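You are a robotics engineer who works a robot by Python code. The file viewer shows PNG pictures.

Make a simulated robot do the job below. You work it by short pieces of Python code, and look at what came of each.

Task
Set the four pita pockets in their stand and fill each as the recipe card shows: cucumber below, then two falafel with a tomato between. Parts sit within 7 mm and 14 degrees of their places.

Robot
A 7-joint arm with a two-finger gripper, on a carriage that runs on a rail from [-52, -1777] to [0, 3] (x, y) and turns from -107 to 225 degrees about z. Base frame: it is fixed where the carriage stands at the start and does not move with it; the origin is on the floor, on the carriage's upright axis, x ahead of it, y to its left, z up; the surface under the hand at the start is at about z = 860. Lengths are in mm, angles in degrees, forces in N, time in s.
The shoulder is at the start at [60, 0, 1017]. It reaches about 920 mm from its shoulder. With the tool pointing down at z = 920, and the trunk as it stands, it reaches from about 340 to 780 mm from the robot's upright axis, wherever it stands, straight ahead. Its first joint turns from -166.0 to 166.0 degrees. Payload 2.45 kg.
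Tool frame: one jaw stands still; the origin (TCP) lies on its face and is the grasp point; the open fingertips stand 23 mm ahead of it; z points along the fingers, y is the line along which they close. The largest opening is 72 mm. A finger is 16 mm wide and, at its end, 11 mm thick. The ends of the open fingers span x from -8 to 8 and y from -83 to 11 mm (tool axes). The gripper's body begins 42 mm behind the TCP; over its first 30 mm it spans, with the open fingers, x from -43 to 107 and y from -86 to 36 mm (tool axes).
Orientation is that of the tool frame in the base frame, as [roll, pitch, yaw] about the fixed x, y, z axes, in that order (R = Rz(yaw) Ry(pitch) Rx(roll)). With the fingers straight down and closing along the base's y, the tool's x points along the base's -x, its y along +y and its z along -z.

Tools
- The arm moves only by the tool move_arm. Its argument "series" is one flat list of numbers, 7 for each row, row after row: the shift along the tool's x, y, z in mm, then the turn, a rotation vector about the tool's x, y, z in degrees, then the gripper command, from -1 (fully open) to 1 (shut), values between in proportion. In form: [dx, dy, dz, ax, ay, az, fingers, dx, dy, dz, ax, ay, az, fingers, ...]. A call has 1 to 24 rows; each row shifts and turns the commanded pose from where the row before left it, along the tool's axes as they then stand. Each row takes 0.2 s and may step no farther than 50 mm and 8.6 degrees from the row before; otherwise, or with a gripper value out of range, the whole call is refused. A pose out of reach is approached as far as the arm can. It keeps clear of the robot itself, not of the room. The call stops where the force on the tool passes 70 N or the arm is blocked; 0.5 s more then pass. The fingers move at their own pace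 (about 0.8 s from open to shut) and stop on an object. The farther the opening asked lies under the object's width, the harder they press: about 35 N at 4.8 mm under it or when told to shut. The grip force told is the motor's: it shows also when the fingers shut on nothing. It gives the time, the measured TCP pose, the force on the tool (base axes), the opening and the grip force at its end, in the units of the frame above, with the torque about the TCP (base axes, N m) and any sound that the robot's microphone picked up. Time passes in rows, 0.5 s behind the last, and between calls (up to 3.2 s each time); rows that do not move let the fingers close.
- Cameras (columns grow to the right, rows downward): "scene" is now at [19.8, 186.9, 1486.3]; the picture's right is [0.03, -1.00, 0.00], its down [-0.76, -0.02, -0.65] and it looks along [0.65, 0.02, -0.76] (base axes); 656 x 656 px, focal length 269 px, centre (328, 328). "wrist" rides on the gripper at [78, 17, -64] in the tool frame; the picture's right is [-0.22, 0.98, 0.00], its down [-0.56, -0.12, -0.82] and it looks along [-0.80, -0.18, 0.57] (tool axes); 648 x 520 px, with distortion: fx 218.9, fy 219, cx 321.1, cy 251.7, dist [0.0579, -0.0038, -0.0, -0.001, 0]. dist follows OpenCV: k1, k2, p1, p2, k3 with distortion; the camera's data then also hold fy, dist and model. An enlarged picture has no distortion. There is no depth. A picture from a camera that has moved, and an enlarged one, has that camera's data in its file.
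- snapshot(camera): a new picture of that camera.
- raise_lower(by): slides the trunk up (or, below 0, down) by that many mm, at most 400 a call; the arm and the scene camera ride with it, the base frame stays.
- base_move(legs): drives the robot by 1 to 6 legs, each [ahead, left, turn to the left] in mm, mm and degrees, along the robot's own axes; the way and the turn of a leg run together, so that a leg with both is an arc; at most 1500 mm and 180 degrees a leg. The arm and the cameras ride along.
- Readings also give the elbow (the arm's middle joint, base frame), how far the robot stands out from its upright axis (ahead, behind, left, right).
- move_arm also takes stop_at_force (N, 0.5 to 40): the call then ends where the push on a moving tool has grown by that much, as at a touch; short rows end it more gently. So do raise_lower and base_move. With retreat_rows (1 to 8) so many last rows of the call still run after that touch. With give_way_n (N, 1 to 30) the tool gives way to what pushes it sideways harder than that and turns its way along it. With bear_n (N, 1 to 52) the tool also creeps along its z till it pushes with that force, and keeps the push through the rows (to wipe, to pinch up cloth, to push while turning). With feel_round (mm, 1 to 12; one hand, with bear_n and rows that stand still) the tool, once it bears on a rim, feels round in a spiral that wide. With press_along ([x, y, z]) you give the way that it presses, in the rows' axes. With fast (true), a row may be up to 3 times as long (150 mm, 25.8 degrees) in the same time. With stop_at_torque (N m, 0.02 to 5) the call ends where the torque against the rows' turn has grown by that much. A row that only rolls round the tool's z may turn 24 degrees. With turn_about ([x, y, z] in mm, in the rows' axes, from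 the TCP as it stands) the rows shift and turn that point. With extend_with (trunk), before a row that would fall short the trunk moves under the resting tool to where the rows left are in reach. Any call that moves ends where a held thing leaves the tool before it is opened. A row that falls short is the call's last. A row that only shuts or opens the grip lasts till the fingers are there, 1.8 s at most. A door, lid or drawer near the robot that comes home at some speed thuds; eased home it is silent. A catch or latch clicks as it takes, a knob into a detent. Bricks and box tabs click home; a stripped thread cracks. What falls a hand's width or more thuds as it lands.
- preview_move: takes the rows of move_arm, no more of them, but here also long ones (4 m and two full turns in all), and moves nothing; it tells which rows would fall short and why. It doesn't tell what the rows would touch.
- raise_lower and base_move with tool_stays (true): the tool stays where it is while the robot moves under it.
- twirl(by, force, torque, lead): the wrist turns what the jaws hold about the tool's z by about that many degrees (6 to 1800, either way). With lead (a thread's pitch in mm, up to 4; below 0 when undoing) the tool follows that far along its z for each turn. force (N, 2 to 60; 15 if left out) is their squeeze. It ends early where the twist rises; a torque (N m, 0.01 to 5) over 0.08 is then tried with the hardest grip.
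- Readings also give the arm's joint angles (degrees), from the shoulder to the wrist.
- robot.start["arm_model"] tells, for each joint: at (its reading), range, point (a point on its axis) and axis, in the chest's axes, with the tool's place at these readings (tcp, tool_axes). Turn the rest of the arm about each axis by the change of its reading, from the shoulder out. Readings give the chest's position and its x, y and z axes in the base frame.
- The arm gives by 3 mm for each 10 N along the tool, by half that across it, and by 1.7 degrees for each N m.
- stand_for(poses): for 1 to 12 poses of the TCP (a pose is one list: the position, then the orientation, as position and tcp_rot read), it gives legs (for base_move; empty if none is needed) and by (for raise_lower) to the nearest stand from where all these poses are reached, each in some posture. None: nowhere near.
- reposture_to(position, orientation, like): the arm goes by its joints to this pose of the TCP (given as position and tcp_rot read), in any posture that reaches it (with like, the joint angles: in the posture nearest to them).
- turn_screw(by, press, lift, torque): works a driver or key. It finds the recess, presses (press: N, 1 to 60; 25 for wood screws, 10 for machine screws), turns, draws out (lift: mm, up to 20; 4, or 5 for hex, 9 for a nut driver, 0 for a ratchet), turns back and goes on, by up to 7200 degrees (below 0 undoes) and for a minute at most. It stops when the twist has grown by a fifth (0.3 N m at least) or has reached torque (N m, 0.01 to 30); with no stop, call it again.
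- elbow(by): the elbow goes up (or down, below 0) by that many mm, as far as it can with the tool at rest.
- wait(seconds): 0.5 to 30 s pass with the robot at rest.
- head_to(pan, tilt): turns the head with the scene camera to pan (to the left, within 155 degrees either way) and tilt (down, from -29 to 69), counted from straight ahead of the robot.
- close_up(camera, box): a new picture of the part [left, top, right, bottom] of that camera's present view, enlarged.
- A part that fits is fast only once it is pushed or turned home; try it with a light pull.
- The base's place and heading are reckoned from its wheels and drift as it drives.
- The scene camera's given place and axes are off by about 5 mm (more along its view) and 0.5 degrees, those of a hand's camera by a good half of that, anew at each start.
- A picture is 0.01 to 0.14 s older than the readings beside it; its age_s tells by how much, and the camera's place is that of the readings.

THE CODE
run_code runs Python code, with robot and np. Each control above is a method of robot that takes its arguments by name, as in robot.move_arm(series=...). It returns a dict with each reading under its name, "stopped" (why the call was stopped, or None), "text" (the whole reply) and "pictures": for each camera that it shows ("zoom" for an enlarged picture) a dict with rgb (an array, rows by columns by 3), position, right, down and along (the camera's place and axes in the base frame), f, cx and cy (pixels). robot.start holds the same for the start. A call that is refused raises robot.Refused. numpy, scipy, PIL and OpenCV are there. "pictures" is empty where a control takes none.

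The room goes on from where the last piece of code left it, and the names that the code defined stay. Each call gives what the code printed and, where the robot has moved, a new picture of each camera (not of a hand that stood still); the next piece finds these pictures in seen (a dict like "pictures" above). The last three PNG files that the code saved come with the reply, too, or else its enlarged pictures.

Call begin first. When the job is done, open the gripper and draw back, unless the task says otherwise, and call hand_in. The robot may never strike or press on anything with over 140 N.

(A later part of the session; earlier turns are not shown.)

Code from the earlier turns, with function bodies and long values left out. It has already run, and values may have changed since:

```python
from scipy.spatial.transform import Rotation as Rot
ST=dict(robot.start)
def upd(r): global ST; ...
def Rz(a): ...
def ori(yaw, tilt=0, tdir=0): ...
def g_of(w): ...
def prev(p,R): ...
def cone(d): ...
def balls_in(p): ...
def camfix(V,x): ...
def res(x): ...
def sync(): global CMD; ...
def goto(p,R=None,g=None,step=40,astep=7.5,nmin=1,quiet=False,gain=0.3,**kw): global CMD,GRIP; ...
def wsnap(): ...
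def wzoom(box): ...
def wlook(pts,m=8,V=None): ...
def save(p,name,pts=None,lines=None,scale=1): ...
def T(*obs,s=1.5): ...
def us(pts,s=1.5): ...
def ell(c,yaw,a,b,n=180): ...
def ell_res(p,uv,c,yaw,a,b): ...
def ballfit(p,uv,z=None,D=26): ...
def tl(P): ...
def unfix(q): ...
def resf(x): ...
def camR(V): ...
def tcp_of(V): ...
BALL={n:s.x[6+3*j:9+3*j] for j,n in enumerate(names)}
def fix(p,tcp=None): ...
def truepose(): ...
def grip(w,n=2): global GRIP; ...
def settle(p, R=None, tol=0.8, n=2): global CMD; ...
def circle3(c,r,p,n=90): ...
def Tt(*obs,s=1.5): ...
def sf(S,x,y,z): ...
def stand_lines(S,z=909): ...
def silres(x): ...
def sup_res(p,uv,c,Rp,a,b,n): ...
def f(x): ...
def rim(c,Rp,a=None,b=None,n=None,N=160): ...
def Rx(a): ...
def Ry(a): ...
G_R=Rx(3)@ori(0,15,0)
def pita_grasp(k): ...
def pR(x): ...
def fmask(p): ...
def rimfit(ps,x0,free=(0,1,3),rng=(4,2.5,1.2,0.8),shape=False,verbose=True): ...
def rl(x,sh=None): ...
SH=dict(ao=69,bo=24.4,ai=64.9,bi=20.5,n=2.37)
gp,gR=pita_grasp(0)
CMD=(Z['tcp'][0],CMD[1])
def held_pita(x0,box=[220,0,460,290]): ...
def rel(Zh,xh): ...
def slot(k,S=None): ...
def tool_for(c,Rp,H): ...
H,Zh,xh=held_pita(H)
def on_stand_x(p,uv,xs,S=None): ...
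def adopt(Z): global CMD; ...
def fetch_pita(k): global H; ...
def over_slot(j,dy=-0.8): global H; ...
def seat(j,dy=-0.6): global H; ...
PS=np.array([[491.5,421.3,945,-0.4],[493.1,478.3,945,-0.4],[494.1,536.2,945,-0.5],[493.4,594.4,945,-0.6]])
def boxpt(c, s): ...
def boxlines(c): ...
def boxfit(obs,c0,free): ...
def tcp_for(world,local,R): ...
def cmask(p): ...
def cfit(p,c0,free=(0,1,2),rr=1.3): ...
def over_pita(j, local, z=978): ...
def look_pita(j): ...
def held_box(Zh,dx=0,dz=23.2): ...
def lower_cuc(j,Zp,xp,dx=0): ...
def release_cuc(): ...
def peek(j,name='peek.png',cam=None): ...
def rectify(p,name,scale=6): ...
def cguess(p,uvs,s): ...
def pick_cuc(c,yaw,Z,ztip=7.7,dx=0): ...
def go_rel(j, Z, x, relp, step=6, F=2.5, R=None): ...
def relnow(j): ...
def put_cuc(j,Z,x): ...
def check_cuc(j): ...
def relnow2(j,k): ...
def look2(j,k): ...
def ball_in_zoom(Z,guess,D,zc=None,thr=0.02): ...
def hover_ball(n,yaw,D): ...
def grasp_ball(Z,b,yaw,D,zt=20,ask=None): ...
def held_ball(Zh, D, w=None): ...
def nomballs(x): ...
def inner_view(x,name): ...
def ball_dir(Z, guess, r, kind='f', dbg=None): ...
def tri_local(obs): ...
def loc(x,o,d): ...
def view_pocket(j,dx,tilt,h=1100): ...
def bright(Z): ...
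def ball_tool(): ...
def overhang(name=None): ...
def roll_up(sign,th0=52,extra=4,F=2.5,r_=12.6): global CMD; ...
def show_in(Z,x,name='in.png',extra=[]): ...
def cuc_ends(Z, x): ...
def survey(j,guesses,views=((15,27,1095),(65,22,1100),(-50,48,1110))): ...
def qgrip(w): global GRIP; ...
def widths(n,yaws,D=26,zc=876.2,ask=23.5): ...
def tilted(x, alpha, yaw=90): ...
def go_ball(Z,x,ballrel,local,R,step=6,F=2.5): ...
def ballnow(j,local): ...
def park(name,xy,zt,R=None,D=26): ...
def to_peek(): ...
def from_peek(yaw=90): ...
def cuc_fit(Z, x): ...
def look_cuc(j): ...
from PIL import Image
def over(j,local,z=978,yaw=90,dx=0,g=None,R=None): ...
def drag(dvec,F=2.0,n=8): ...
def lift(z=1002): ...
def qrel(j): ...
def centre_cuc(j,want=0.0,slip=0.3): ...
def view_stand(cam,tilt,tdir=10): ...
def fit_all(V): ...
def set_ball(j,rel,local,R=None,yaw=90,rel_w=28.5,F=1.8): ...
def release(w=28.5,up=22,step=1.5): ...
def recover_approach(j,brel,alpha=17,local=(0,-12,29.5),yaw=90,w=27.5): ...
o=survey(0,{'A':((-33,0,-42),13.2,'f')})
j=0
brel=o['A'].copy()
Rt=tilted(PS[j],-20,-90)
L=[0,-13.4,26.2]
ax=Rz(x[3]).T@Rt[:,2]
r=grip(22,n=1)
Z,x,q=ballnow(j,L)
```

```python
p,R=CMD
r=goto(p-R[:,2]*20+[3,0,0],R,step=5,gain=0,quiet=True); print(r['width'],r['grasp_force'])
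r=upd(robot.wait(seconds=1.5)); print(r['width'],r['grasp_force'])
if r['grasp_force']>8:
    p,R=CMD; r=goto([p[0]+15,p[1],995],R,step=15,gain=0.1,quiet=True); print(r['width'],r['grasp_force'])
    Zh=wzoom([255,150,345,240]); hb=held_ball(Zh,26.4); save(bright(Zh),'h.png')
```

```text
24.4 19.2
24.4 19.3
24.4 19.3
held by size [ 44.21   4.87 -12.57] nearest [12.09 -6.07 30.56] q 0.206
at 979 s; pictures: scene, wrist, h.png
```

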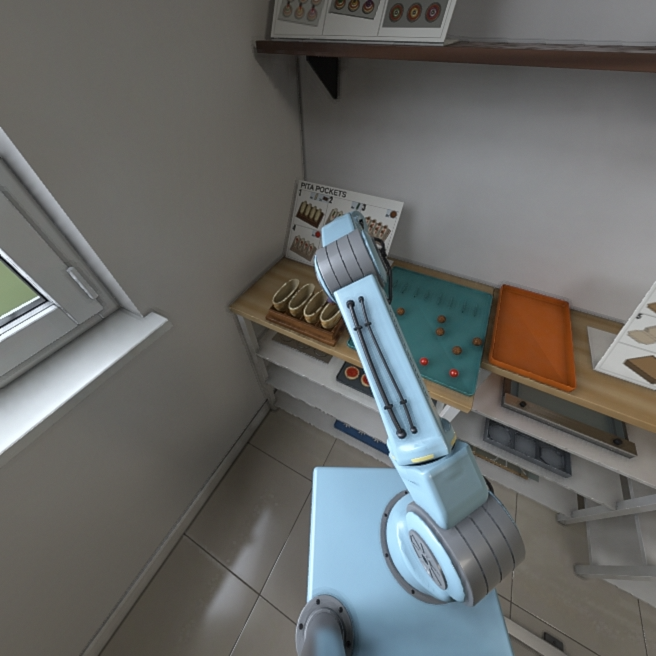

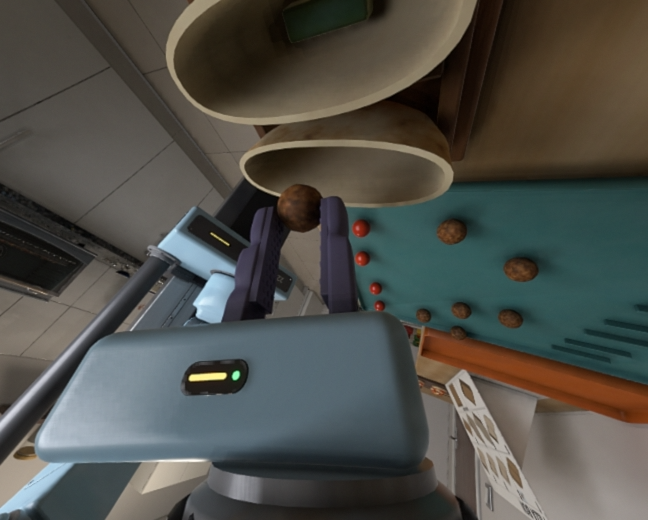

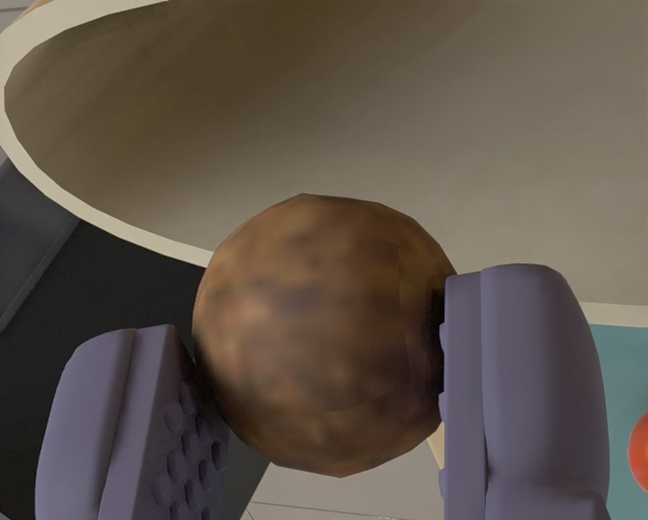

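```python
goto([520,330,1010],ori(-70),gain=0.15,quiet=True)
goto([515,220,1005],ori(0),gain=0.15,quiet=True)
Zh=wzoom([255,150,345,240]); hb=held_ball(Zh,26.4); save(bright(Zh),'h.png')
park('f6',[520,170],hb[0][2] if 22<hb[0][2]<30 else 26,R=ori(0))
V=wsnap(); Z=wlook(circle3(BALL['f6'],24,V),2,V); b,q=ball_in_zoom(Z,BALL['f6'],26,876.0); BALL['f6']=b; save(bright(Z),'b.png',lines=[circle3(b,13.2,Z)])
```

```text
held by size [  0.39 -12.07  25.75] nearest [  2.9  -11.15  23.  ] q 0.061
at [521.5 182.1 902.6] err [ 1.5  -0.1   5.65] aerr [-0.3  0.3 -0.3] F [0.8, 0.0, 0.8] w 24.4 gf 19.4 stop stopped in row 9: the force on the tool changed by as much as was asked; the commanded pose now lies on the row's line, as far along as the tool got J [ -3  43 -12 108   7  36  -5]
grip ask 34 -> 33.7 gf 0.2 F [-0.2, -0.7, -0.5] None
ball [515.72 171.55 876.  ] D 26.71 q 0.01
at 993 s; pictures: scene, wrist, h.png, b.png
```

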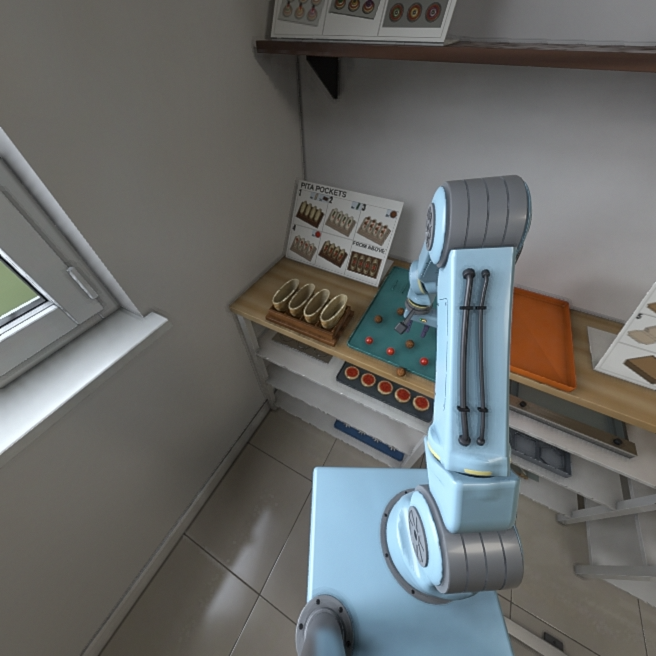

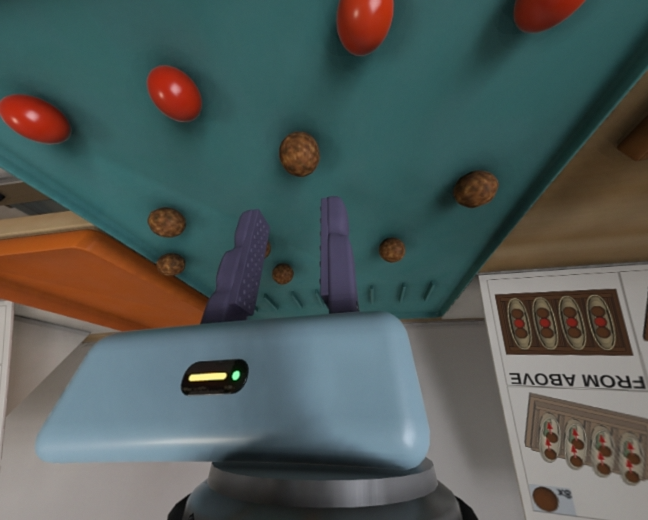

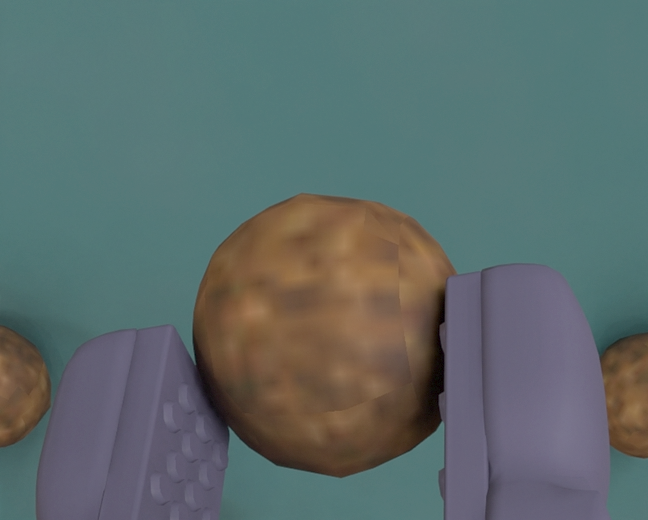

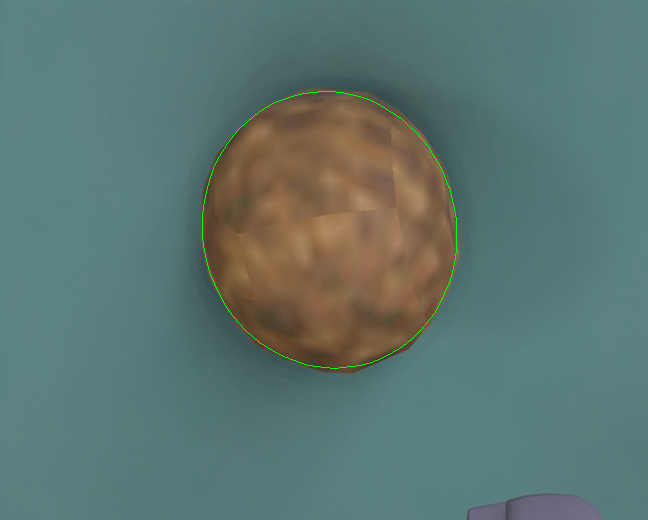

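```python
p,R=CMD; goto([p[0],p[1],1010],R,step=25,gain=0.15,quiet=True)
goto([600,470,1060],ori(15,0,0),gain=0.15,quiet=True)
V=wsnap(); Image.fromarray(V['rgb'][::-1,::-1]).resize((1296,1040),Image.BICUBIC).save('card.png')
```

```text
at [ 596.7  470.3 1061.7] err [-3.3  0.3  1.7] aerr [-0.02 -0.32  0.4 ] F [-0.1, 0.1, -0.3] w 33.7 gf 0.1 stop None J [-18  62 -12  33 -21 103 -12]
at 996 s; pictures: scene, wrist, card.png
```

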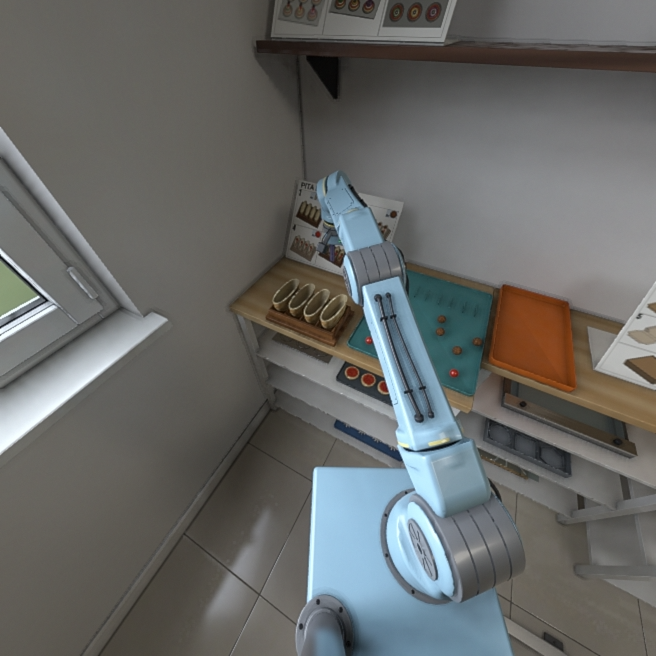

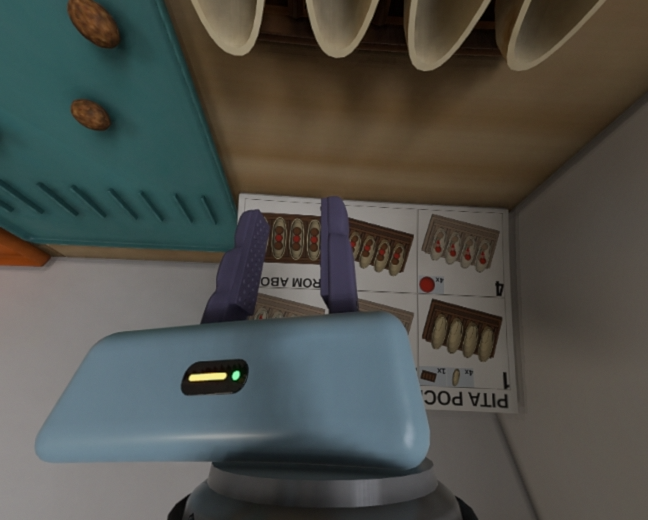

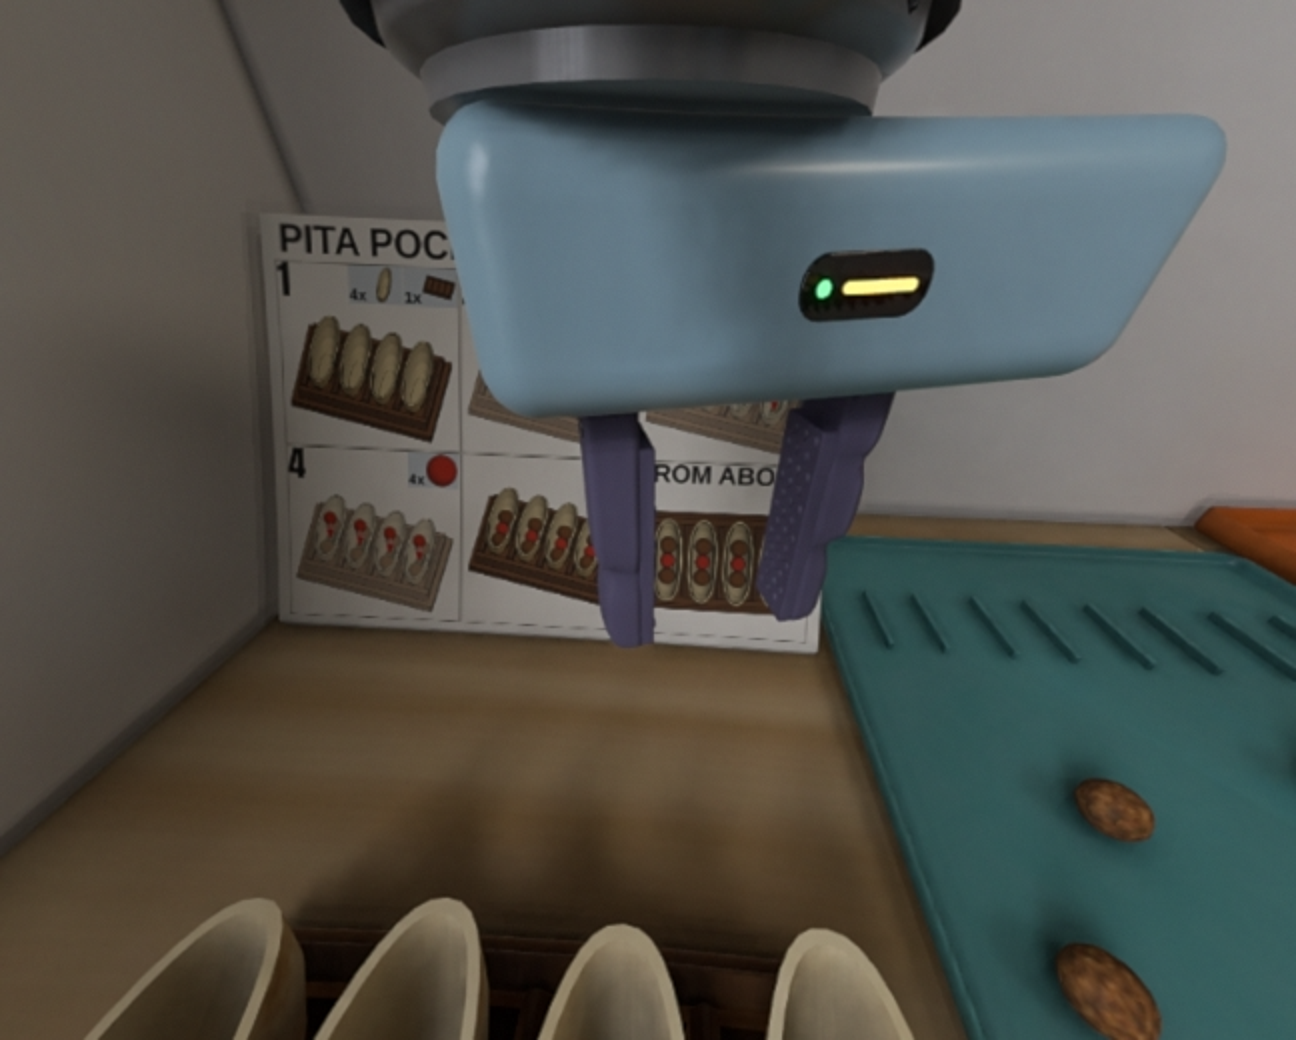

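```python
goto([600,470,1075],ori(15,25,5),gain=0.15,quiet=True)
V=wsnap(); Image.fromarray(V['rgb'][::-1,::-1]).resize((1296,1040),Image.BICUBIC).save('card.png')
```

```text
at 997 s; pictures: scene, wrist, card.png
```

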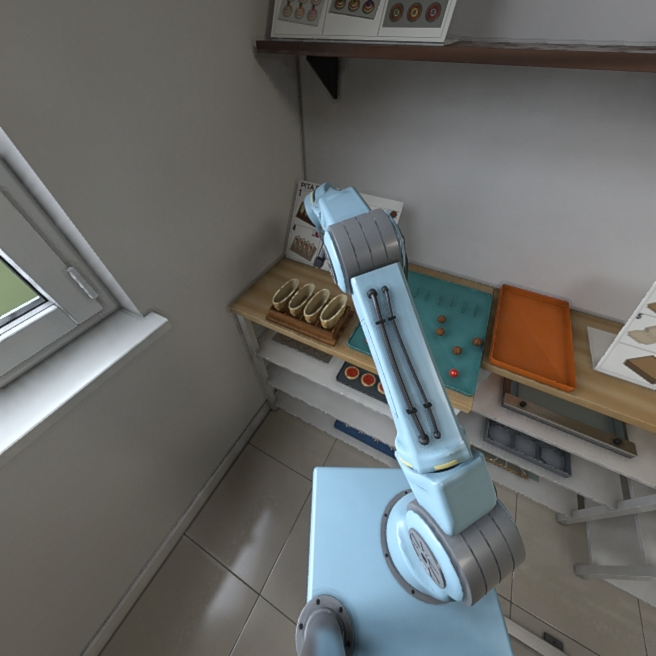

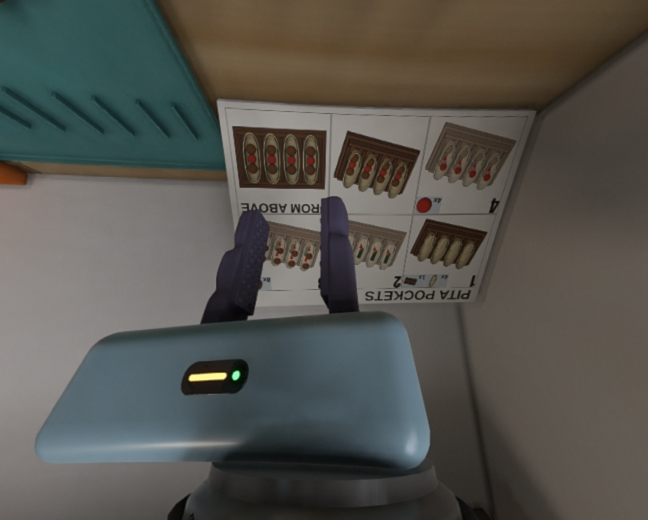

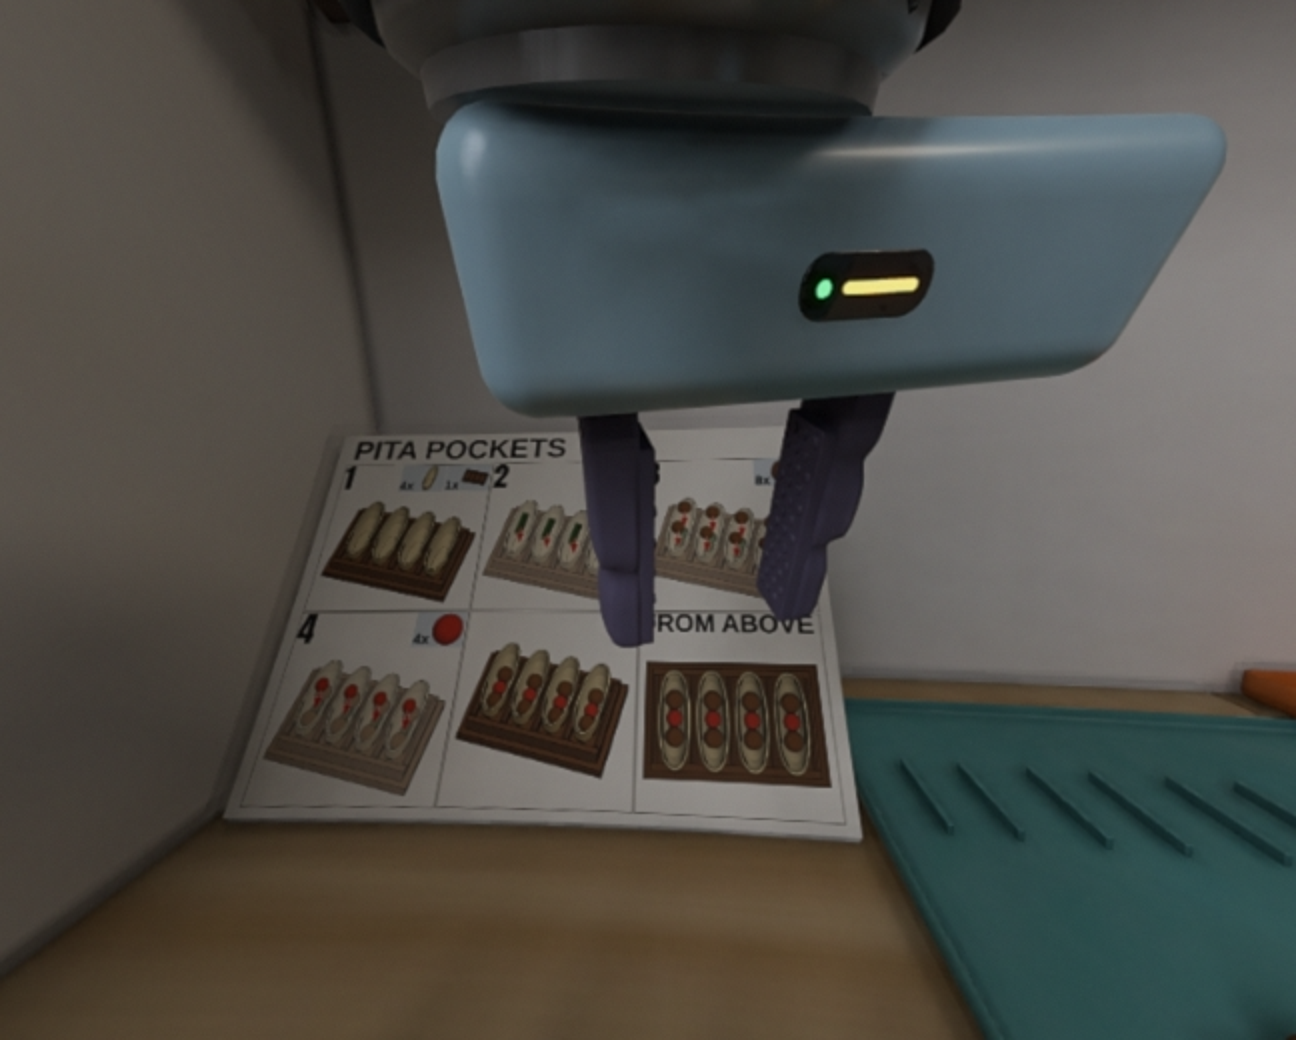

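```python
for nm,box in (('k1.png',[228,118,334,196]),('k2.png',[328,122,426,204]),('k3.png',[340,212,412,276])):
    Z=wzoom(box); im=np.clip(Z['rgb'][::-1,::-1].astype(float)*1.7,0,255).astype(np.uint8); Image.fromarray(im).resize((int(im.shape[1]*1.5),int(im.shape[0]*1.5)),Image.BICUBIC).save(nm)
```

```text
at 997 s; pictures: k1.png, k2.png, k3.png
```

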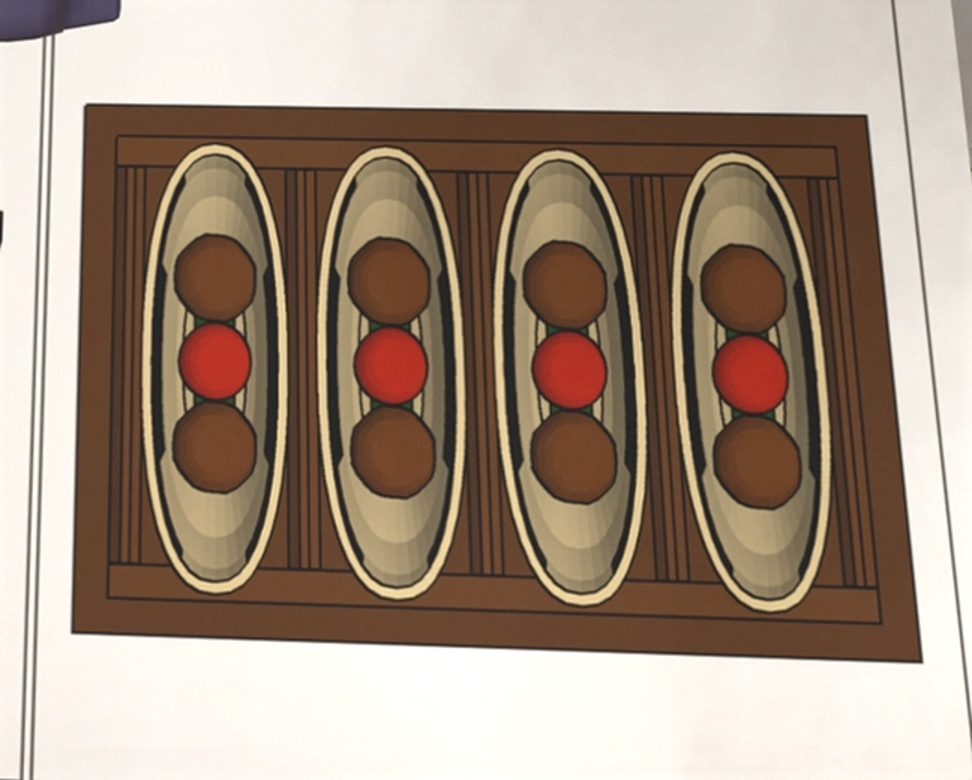

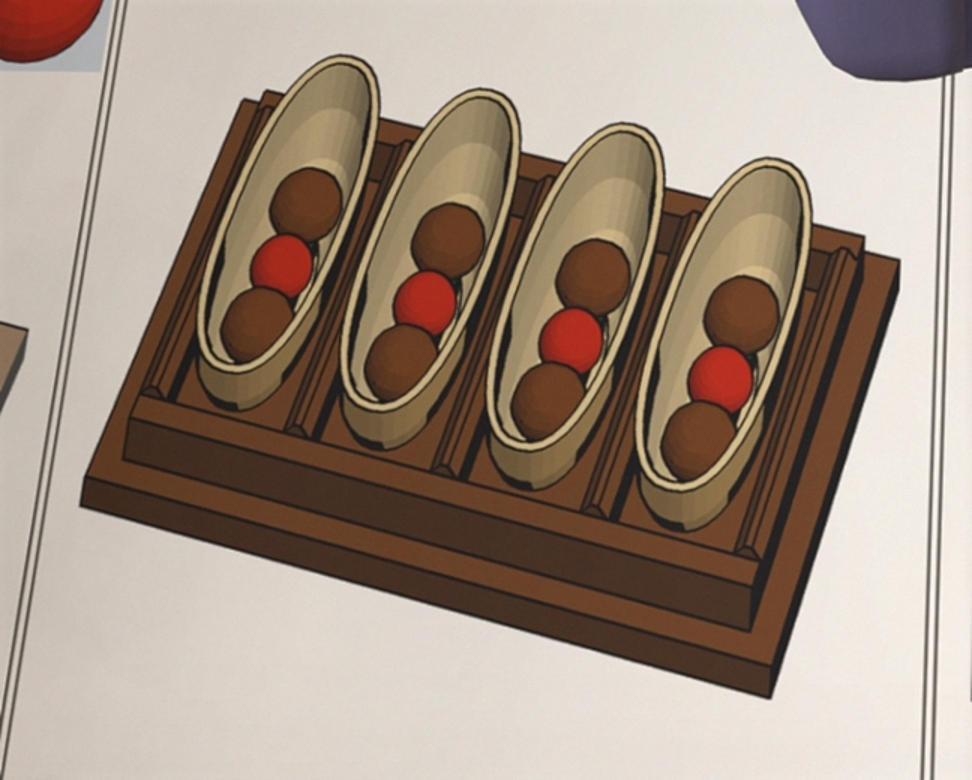

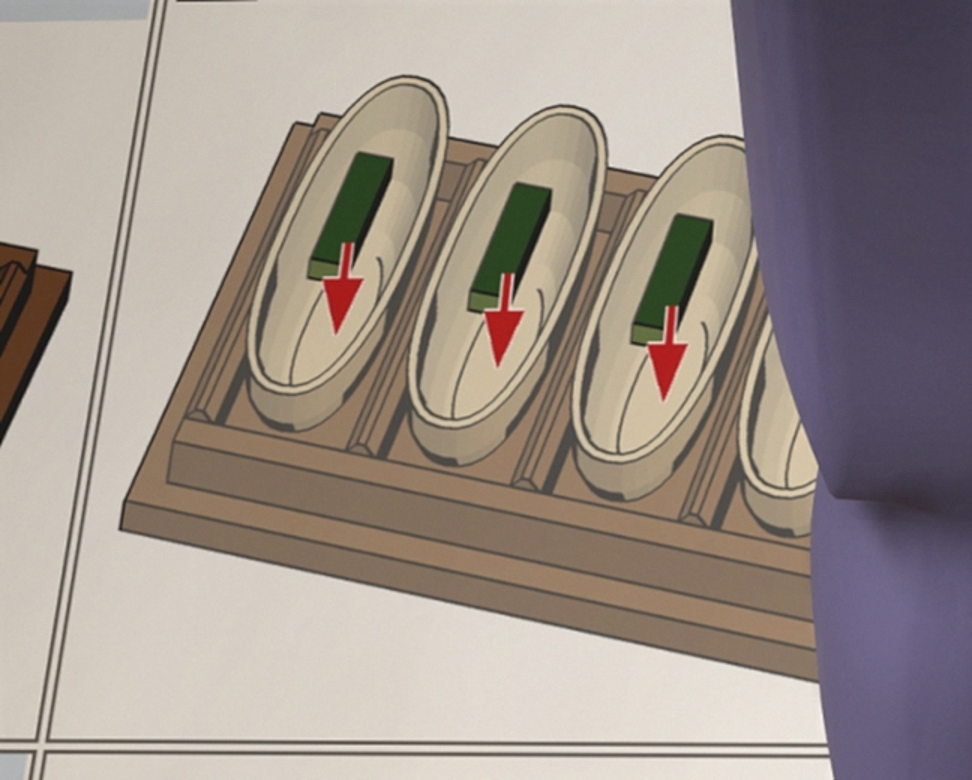

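```python
print(SH); print('G_R',np.round(G_R,3), Rot.from_matrix(G_R).as_euler('xyz',degrees=True)); print('gp',gp,'gR',np.round(gR,3))
print('H',H[0],np.round(H[1],3)); print('tool in pita', -H[1].T@H[0]); print(np.round(H[1].T,3))
```

```text
{'ao': 69, 'bo': 24.4, 'ai': 64.9, 'bi': 20.5, 'n': 2.37}
G_R [[-0.97  0.    0.26]
 [ 0.01  1.    0.05]
 [-0.26  0.05 -0.96]] [176.89  14.98 179.2 ]
gp [774.42 256.95 932.41] gR [[-0.96  0.03  0.26]
 [ 0.04  1.    0.04]
 [-0.26  0.05 -0.96]]
H [-2.81 20.43  5.85] [[-0.97  0.01 -0.25]
 [-0.    1.    0.06]
 [ 0.25  0.06 -0.97]]
tool in pita [ -4.14 -20.71   3.66]
[[-0.97 -0.    0.25]
 [ 0.01  1.    0.06]
 [-0.25  0.06 -0.97]]
at 997 s; pictures: none, as the robot has not moved
```

```python
def fit_j(j,V=None,x0=None,free=(0,1,2,3),verbose=True):
    V=V or wsnap(); x0=PS[j] if x0 is None else x0
    Z=wlook(rim(x0[:3],Rz(x0[3])),10,V); x=rimfit([Z],x0,free=free,rng=(4,3,2,1.2,0.8),verbose=verbose); return Z,x
def pinchR(yaw,side): return Rz(yaw)@Rx(3.3*(-side))@ori(0,12,0) 
print(np.round(pinchR(0,-1),3))
PS[0]=[493.5,420.5,945,-6.1]
Rp=pinchR(PS[0,3],-1); t=PS[0,:3]+Rz(PS[0,3])@np.array([-3,-18.5,0])
goto([520,430,1050],Rp,g=g_of(12),gain=0.15,quiet=True)
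goto(t+[0,0,3.7]-Rp[:,2]*34,Rp,step=20,gain=0.15)
V=wsnap(); Z,x=fit_j(0,V); Z1,x1=fit_j(1,V); save(Z,'a.png',lines=rl(x)); save(Z1,'b.png',lines=rl(x1)); print(Rz(x[3]).T@(Z['tcp'][0]-x[:3]))
```

```text
[[-0.98  0.    0.21]
 [ 0.01  1.    0.06]
 [-0.21  0.06 -0.98]]
at [480.9 400.6 981.8] err [-0.42 -0.67 -0.1 ] aerr [-0.   -0.22  0.11] F [0.9, -0.1, 0.6] w 11.6 gf 0.1 stop None J [-31  40 -18  98  -2  39  33]
rim [494.99 421.21 944.6   -5.55   0.     0.  ] n 232 mad 0.12 
rim [492.21 480.31 944.71  -1.51   0.     0.  ] n 222 mad 0.1 
[-12.37 -20.26  37.72]
at 1000 s; pictures: scene, wrist, a.png, b.png
```

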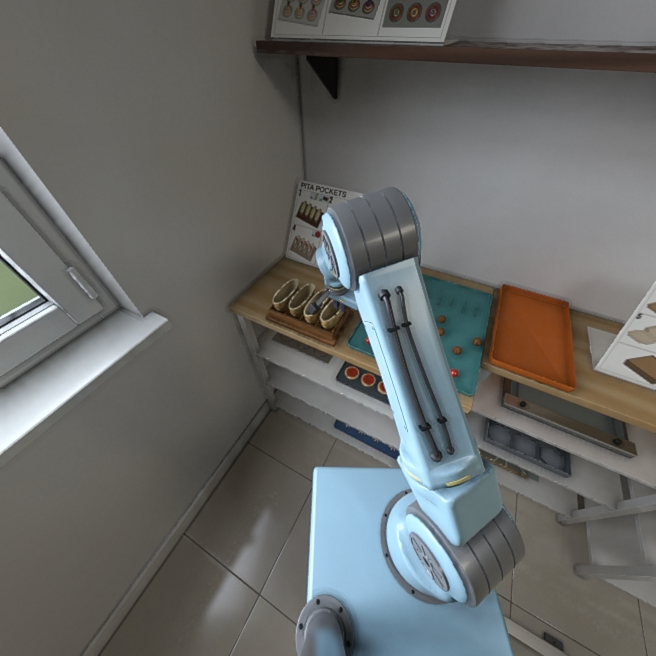

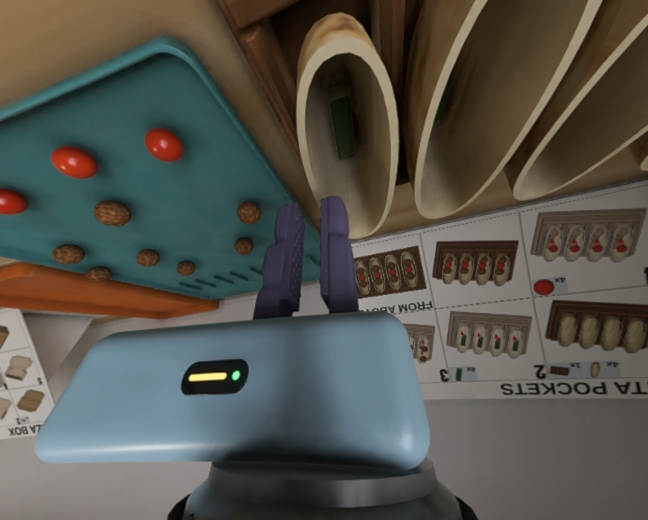

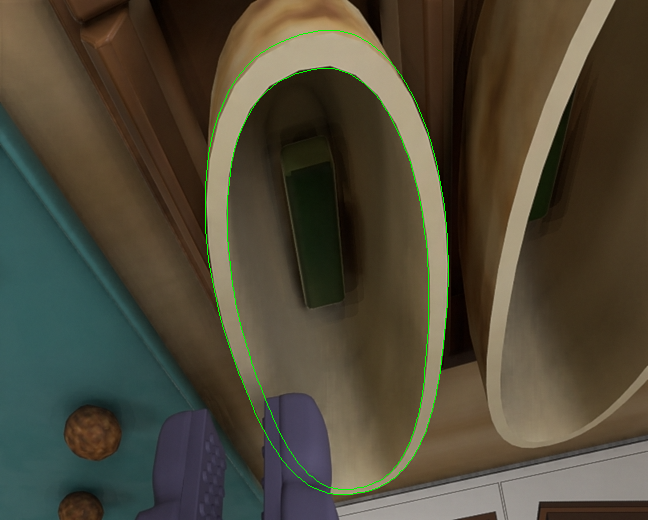

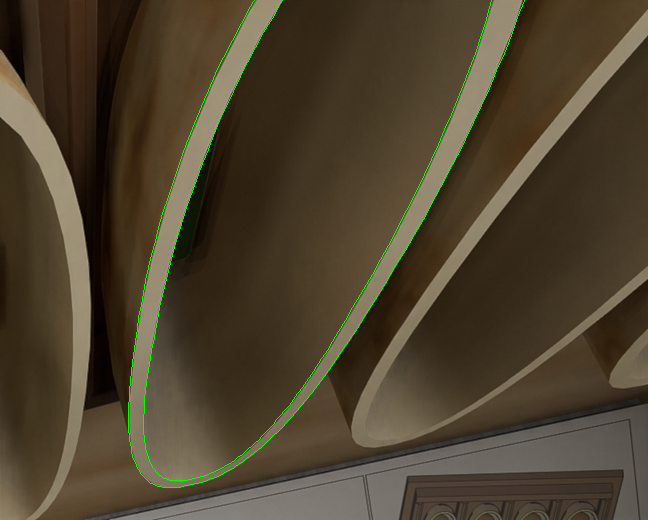

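```python
def shift_pita(j,side,dxy,dyaw,Z,x):
    Rp=pinchR(x[3],side); y0=-20.5 if side<0 else 24.4
    r=go_rel(j,Z,x,[-3,y0+2.5,3.7],step=6,F=2.5,R=Rp); assert not r['stopped']
    Z,x=fit_j(j,x0=x[:4]); print(Rz(x[3]).T@(Z['tcp'][0]-x[:3]))
    r=go_rel(j,Z,x,[-3,y0+0.2,3.7],step=1,F=2.5,R=Rp)
    r=grip(1.0); assert r['width']>2
    Z,x6=fit_j(j,x0=x[:4],free=range(6)); p,R=CMD; c=x6[:3]+(p-Z['tcp'][0])
    dR=Rz(dyaw); dd=np.r_[np.array(dxy)-(x6[:2]-x[:2])*0,0]
    goto(p+[0,0,1.5],R,gain=0,quiet=True)
    goto(c+dR@(p-c)+dd+[0,0,1.5],dR@R,step=1.5,astep=1.2,gain=0,quiet=True,stop_at_force=3)
    p,R=CMD; r=goto(p+[0,0,-2.0],R,step=1,gain=0,quiet=True,stop_at_force=2); print(r['wrist_force'])
    x0=np.r_[x[:2]+dxy,x[2],x[3]+dyaw]; Z,x7=fit_j(j,x0=x0,free=range(6))
    grip(10,n=1); p,R=CMD; goto(p+R[:,1]*2,R,gain=0,quiet=True); p,R=CMD
    goto(p-R[:,2]*35,R,step=7,gain=0,quiet=True)
    Z,x8=fit_j(j,x0=x0); PS[j,:2]=x8[:2]; PS[j,3]=x8[3]
    p,R=CMD; goto(p+[0,0,30],R,step=15,gain=0.1,quiet=True)
shift_pita(0,-1,[-1.0,1.5],5.8,Z,x)
```

```text
rim [496.07 420.92 944.61  -5.41   0.     0.  ] n 188 mad 0.12 
[ -3.05 -17.51   3.22]
grip ask 1.0 -> 4.3 gf 32.4 F [-0.2, -0.5, -0.3] None
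rim [495.37 421.72 945.67  -5.11   0.08  -2.37] n 187 mad 0.13 
at [491.3 401.1 949.2] err [-0.98 -0.92  1.39] aerr [ 0.22  0.28 -0.01] F [0.9, 0.2, 0.6] w 4.3 gf 32.8 stop stopped in row 2: the force on the tool changed by as much as was asked; the commanded pose now lies on the row's line, as far along as the tool got J [-26  43 -13  97  -1  34  28]
[0.9, 0.2, 0.6]
rim [494.2  423.2  945.44  -0.22  -0.24   0.91] n 181 mad 0.17 
grip ask 10 -> 10.0 gf 0.1 F [-0.1, 0.7, 0.4] None
rim [494.45 423.74 945.27   0.36   0.     0.  ] n 235 mad 0.12
at 1010 s; pictures: scene, wrist, 1424_zoom.png, 1429_zoom.png, 1434_zoom.png
```

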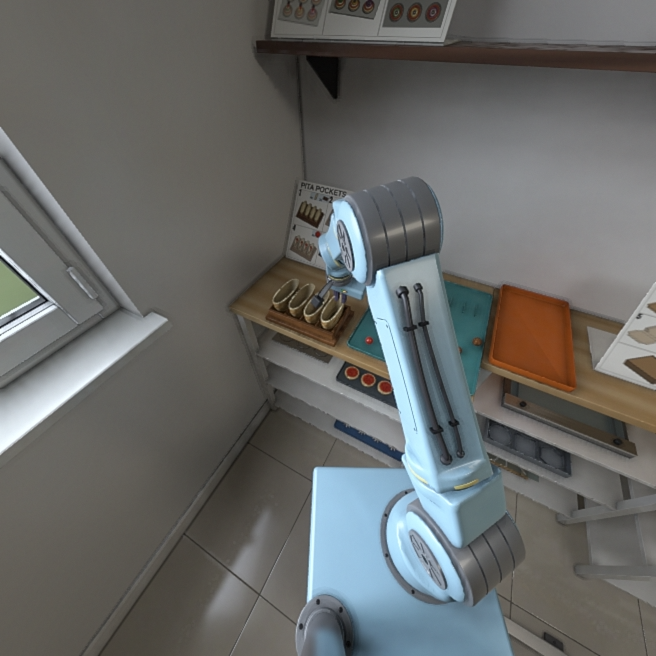

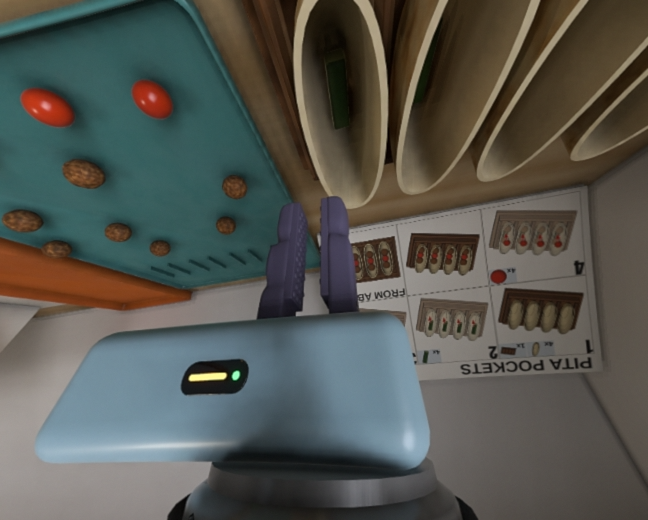

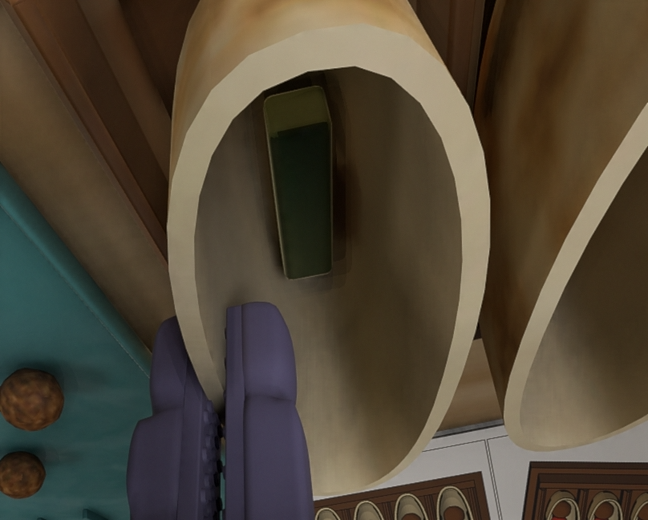

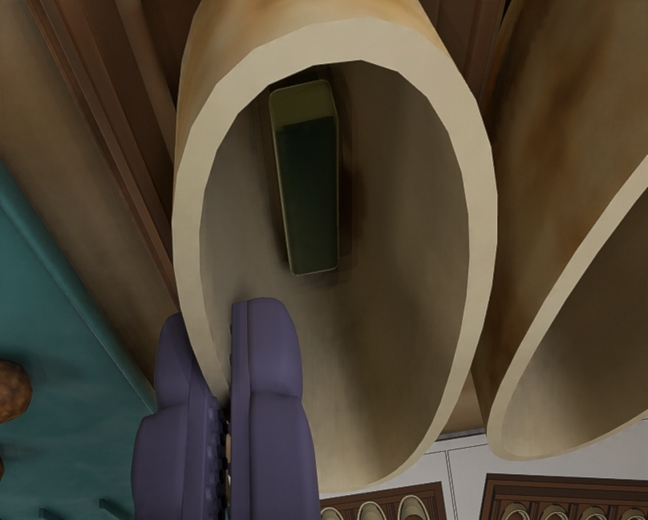

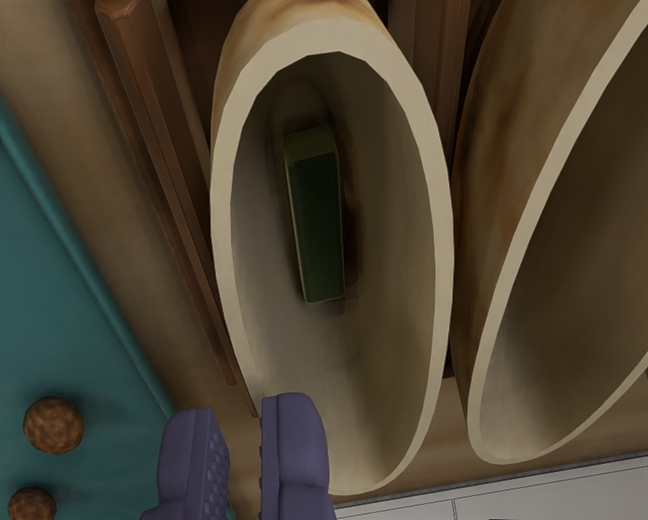

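```python
def pinchR(yaw,side,tl=18): return Rz(yaw)@Rx(3.3*(-side))@ori(0,tl,0) 
j=3; Rp=pinchR(PS[j,3],1); t=PS[j,:3]+Rz(PS[j,3])@np.array([-3,26.9,3.7])
print(prev(t,Rp))
goto([t[0]-20,t[1]-20,1020],Rp,g=g_of(12),gain=0.15,quiet=True)
goto(t-Rp[:,2]*34,Rp,step=12,gain=0.15)
Z,x=fit_j(j); save(Z,'a.png',lines=rl(x)); print(Rz(x[3]).T@(Z['tcp'][0]-x[:3]))
```

```text
every row is in reach
at [ 474.2  598.8 1018.3] err [-1.74 -3.27 -1.7 ] aerr [-0.03  0.07 -0.3 ] F [0.3, 0.6, 0.2] w 11.8 gf 0.0 stop None J [-41  61 -23  48 -19  78  33]
at [483.5 625.2 979.4] err [-1.96  1.14 -1.58] aerr [-0.03  0.07 -0.3 ] F [-0.5, -0.5, -0.9] w 11.8 gf 0.1 stop None J [-39  69 -22  35 -20  84  32]
rim [495.44 595.13 944.99  -1.57   0.     0.  ] n 201 mad 0.13 
[-12.73  29.59  34.8 ]
at 1013 s; pictures: scene, wrist, a.png
```

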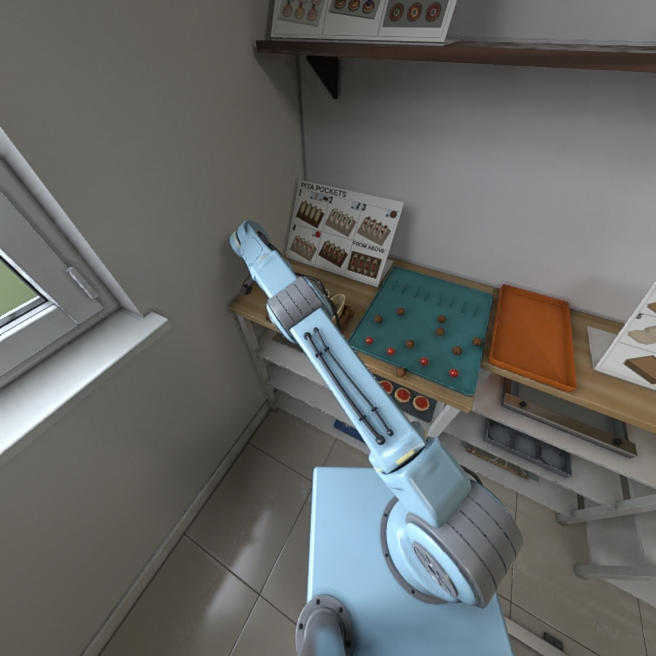

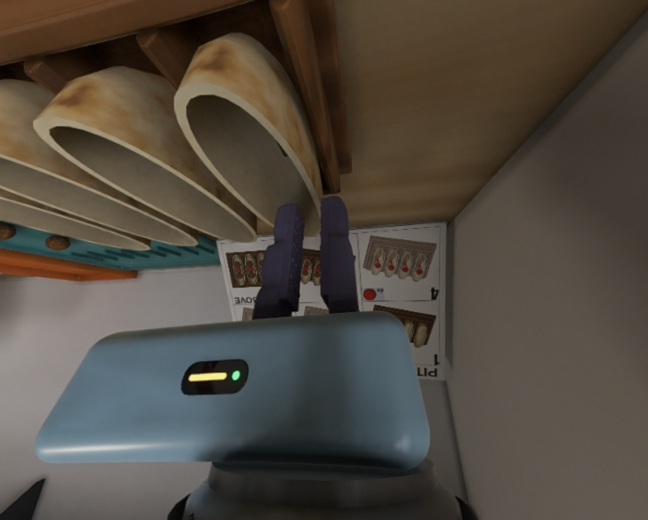

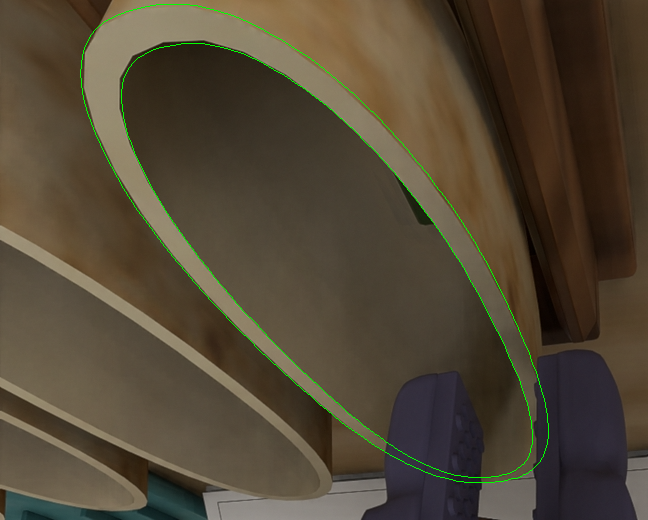

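```python
x[3]=-0.9
shift_pita(3,1,[-3.1,-2.3],0.5,Z,x)
```

```text
rim [495.46 595.33 945.5   -1.65   0.     0.  ] n 169 mad 0.17 
[-2.42 26.4   3.13]
grip ask 1.0 -> 4.1 gf 32.6 F [0.2, -0.3, 0.0] None
rim [498.21 595.69 944.05   1.89  -0.61  -3.21] n 140 mad 0.11 
at [489.5 617.  949.4] err [-0.35 -0.66  0.7 ] aerr [-0.31 -0.34  0.13] F [-0.6, 0.2, 0.2] w 4.1 gf 31.8 stop stopped in row 2: the force on the tool changed by as much as was asked; the commanded pose now lies on the row's line, as far along as the tool got J [-39  70 -22  39 -18  77  34]
[-0.6, 0.2, 0.2]
rim [495.23 591.7  943.78   2.52  -0.77  -3.21] n 141 mad 0.13 
grip ask 10 -> 10.0 gf 0.0 F [0.0, 1.0, 0.4] None
rim [493.73 593.27 945.44   1.02   0.     0.  ] n 188 mad 0.13
at 1022 s; pictures: scene, wrist, 1449_zoom.png, 1454_zoom.png, 1459_zoom.png
```

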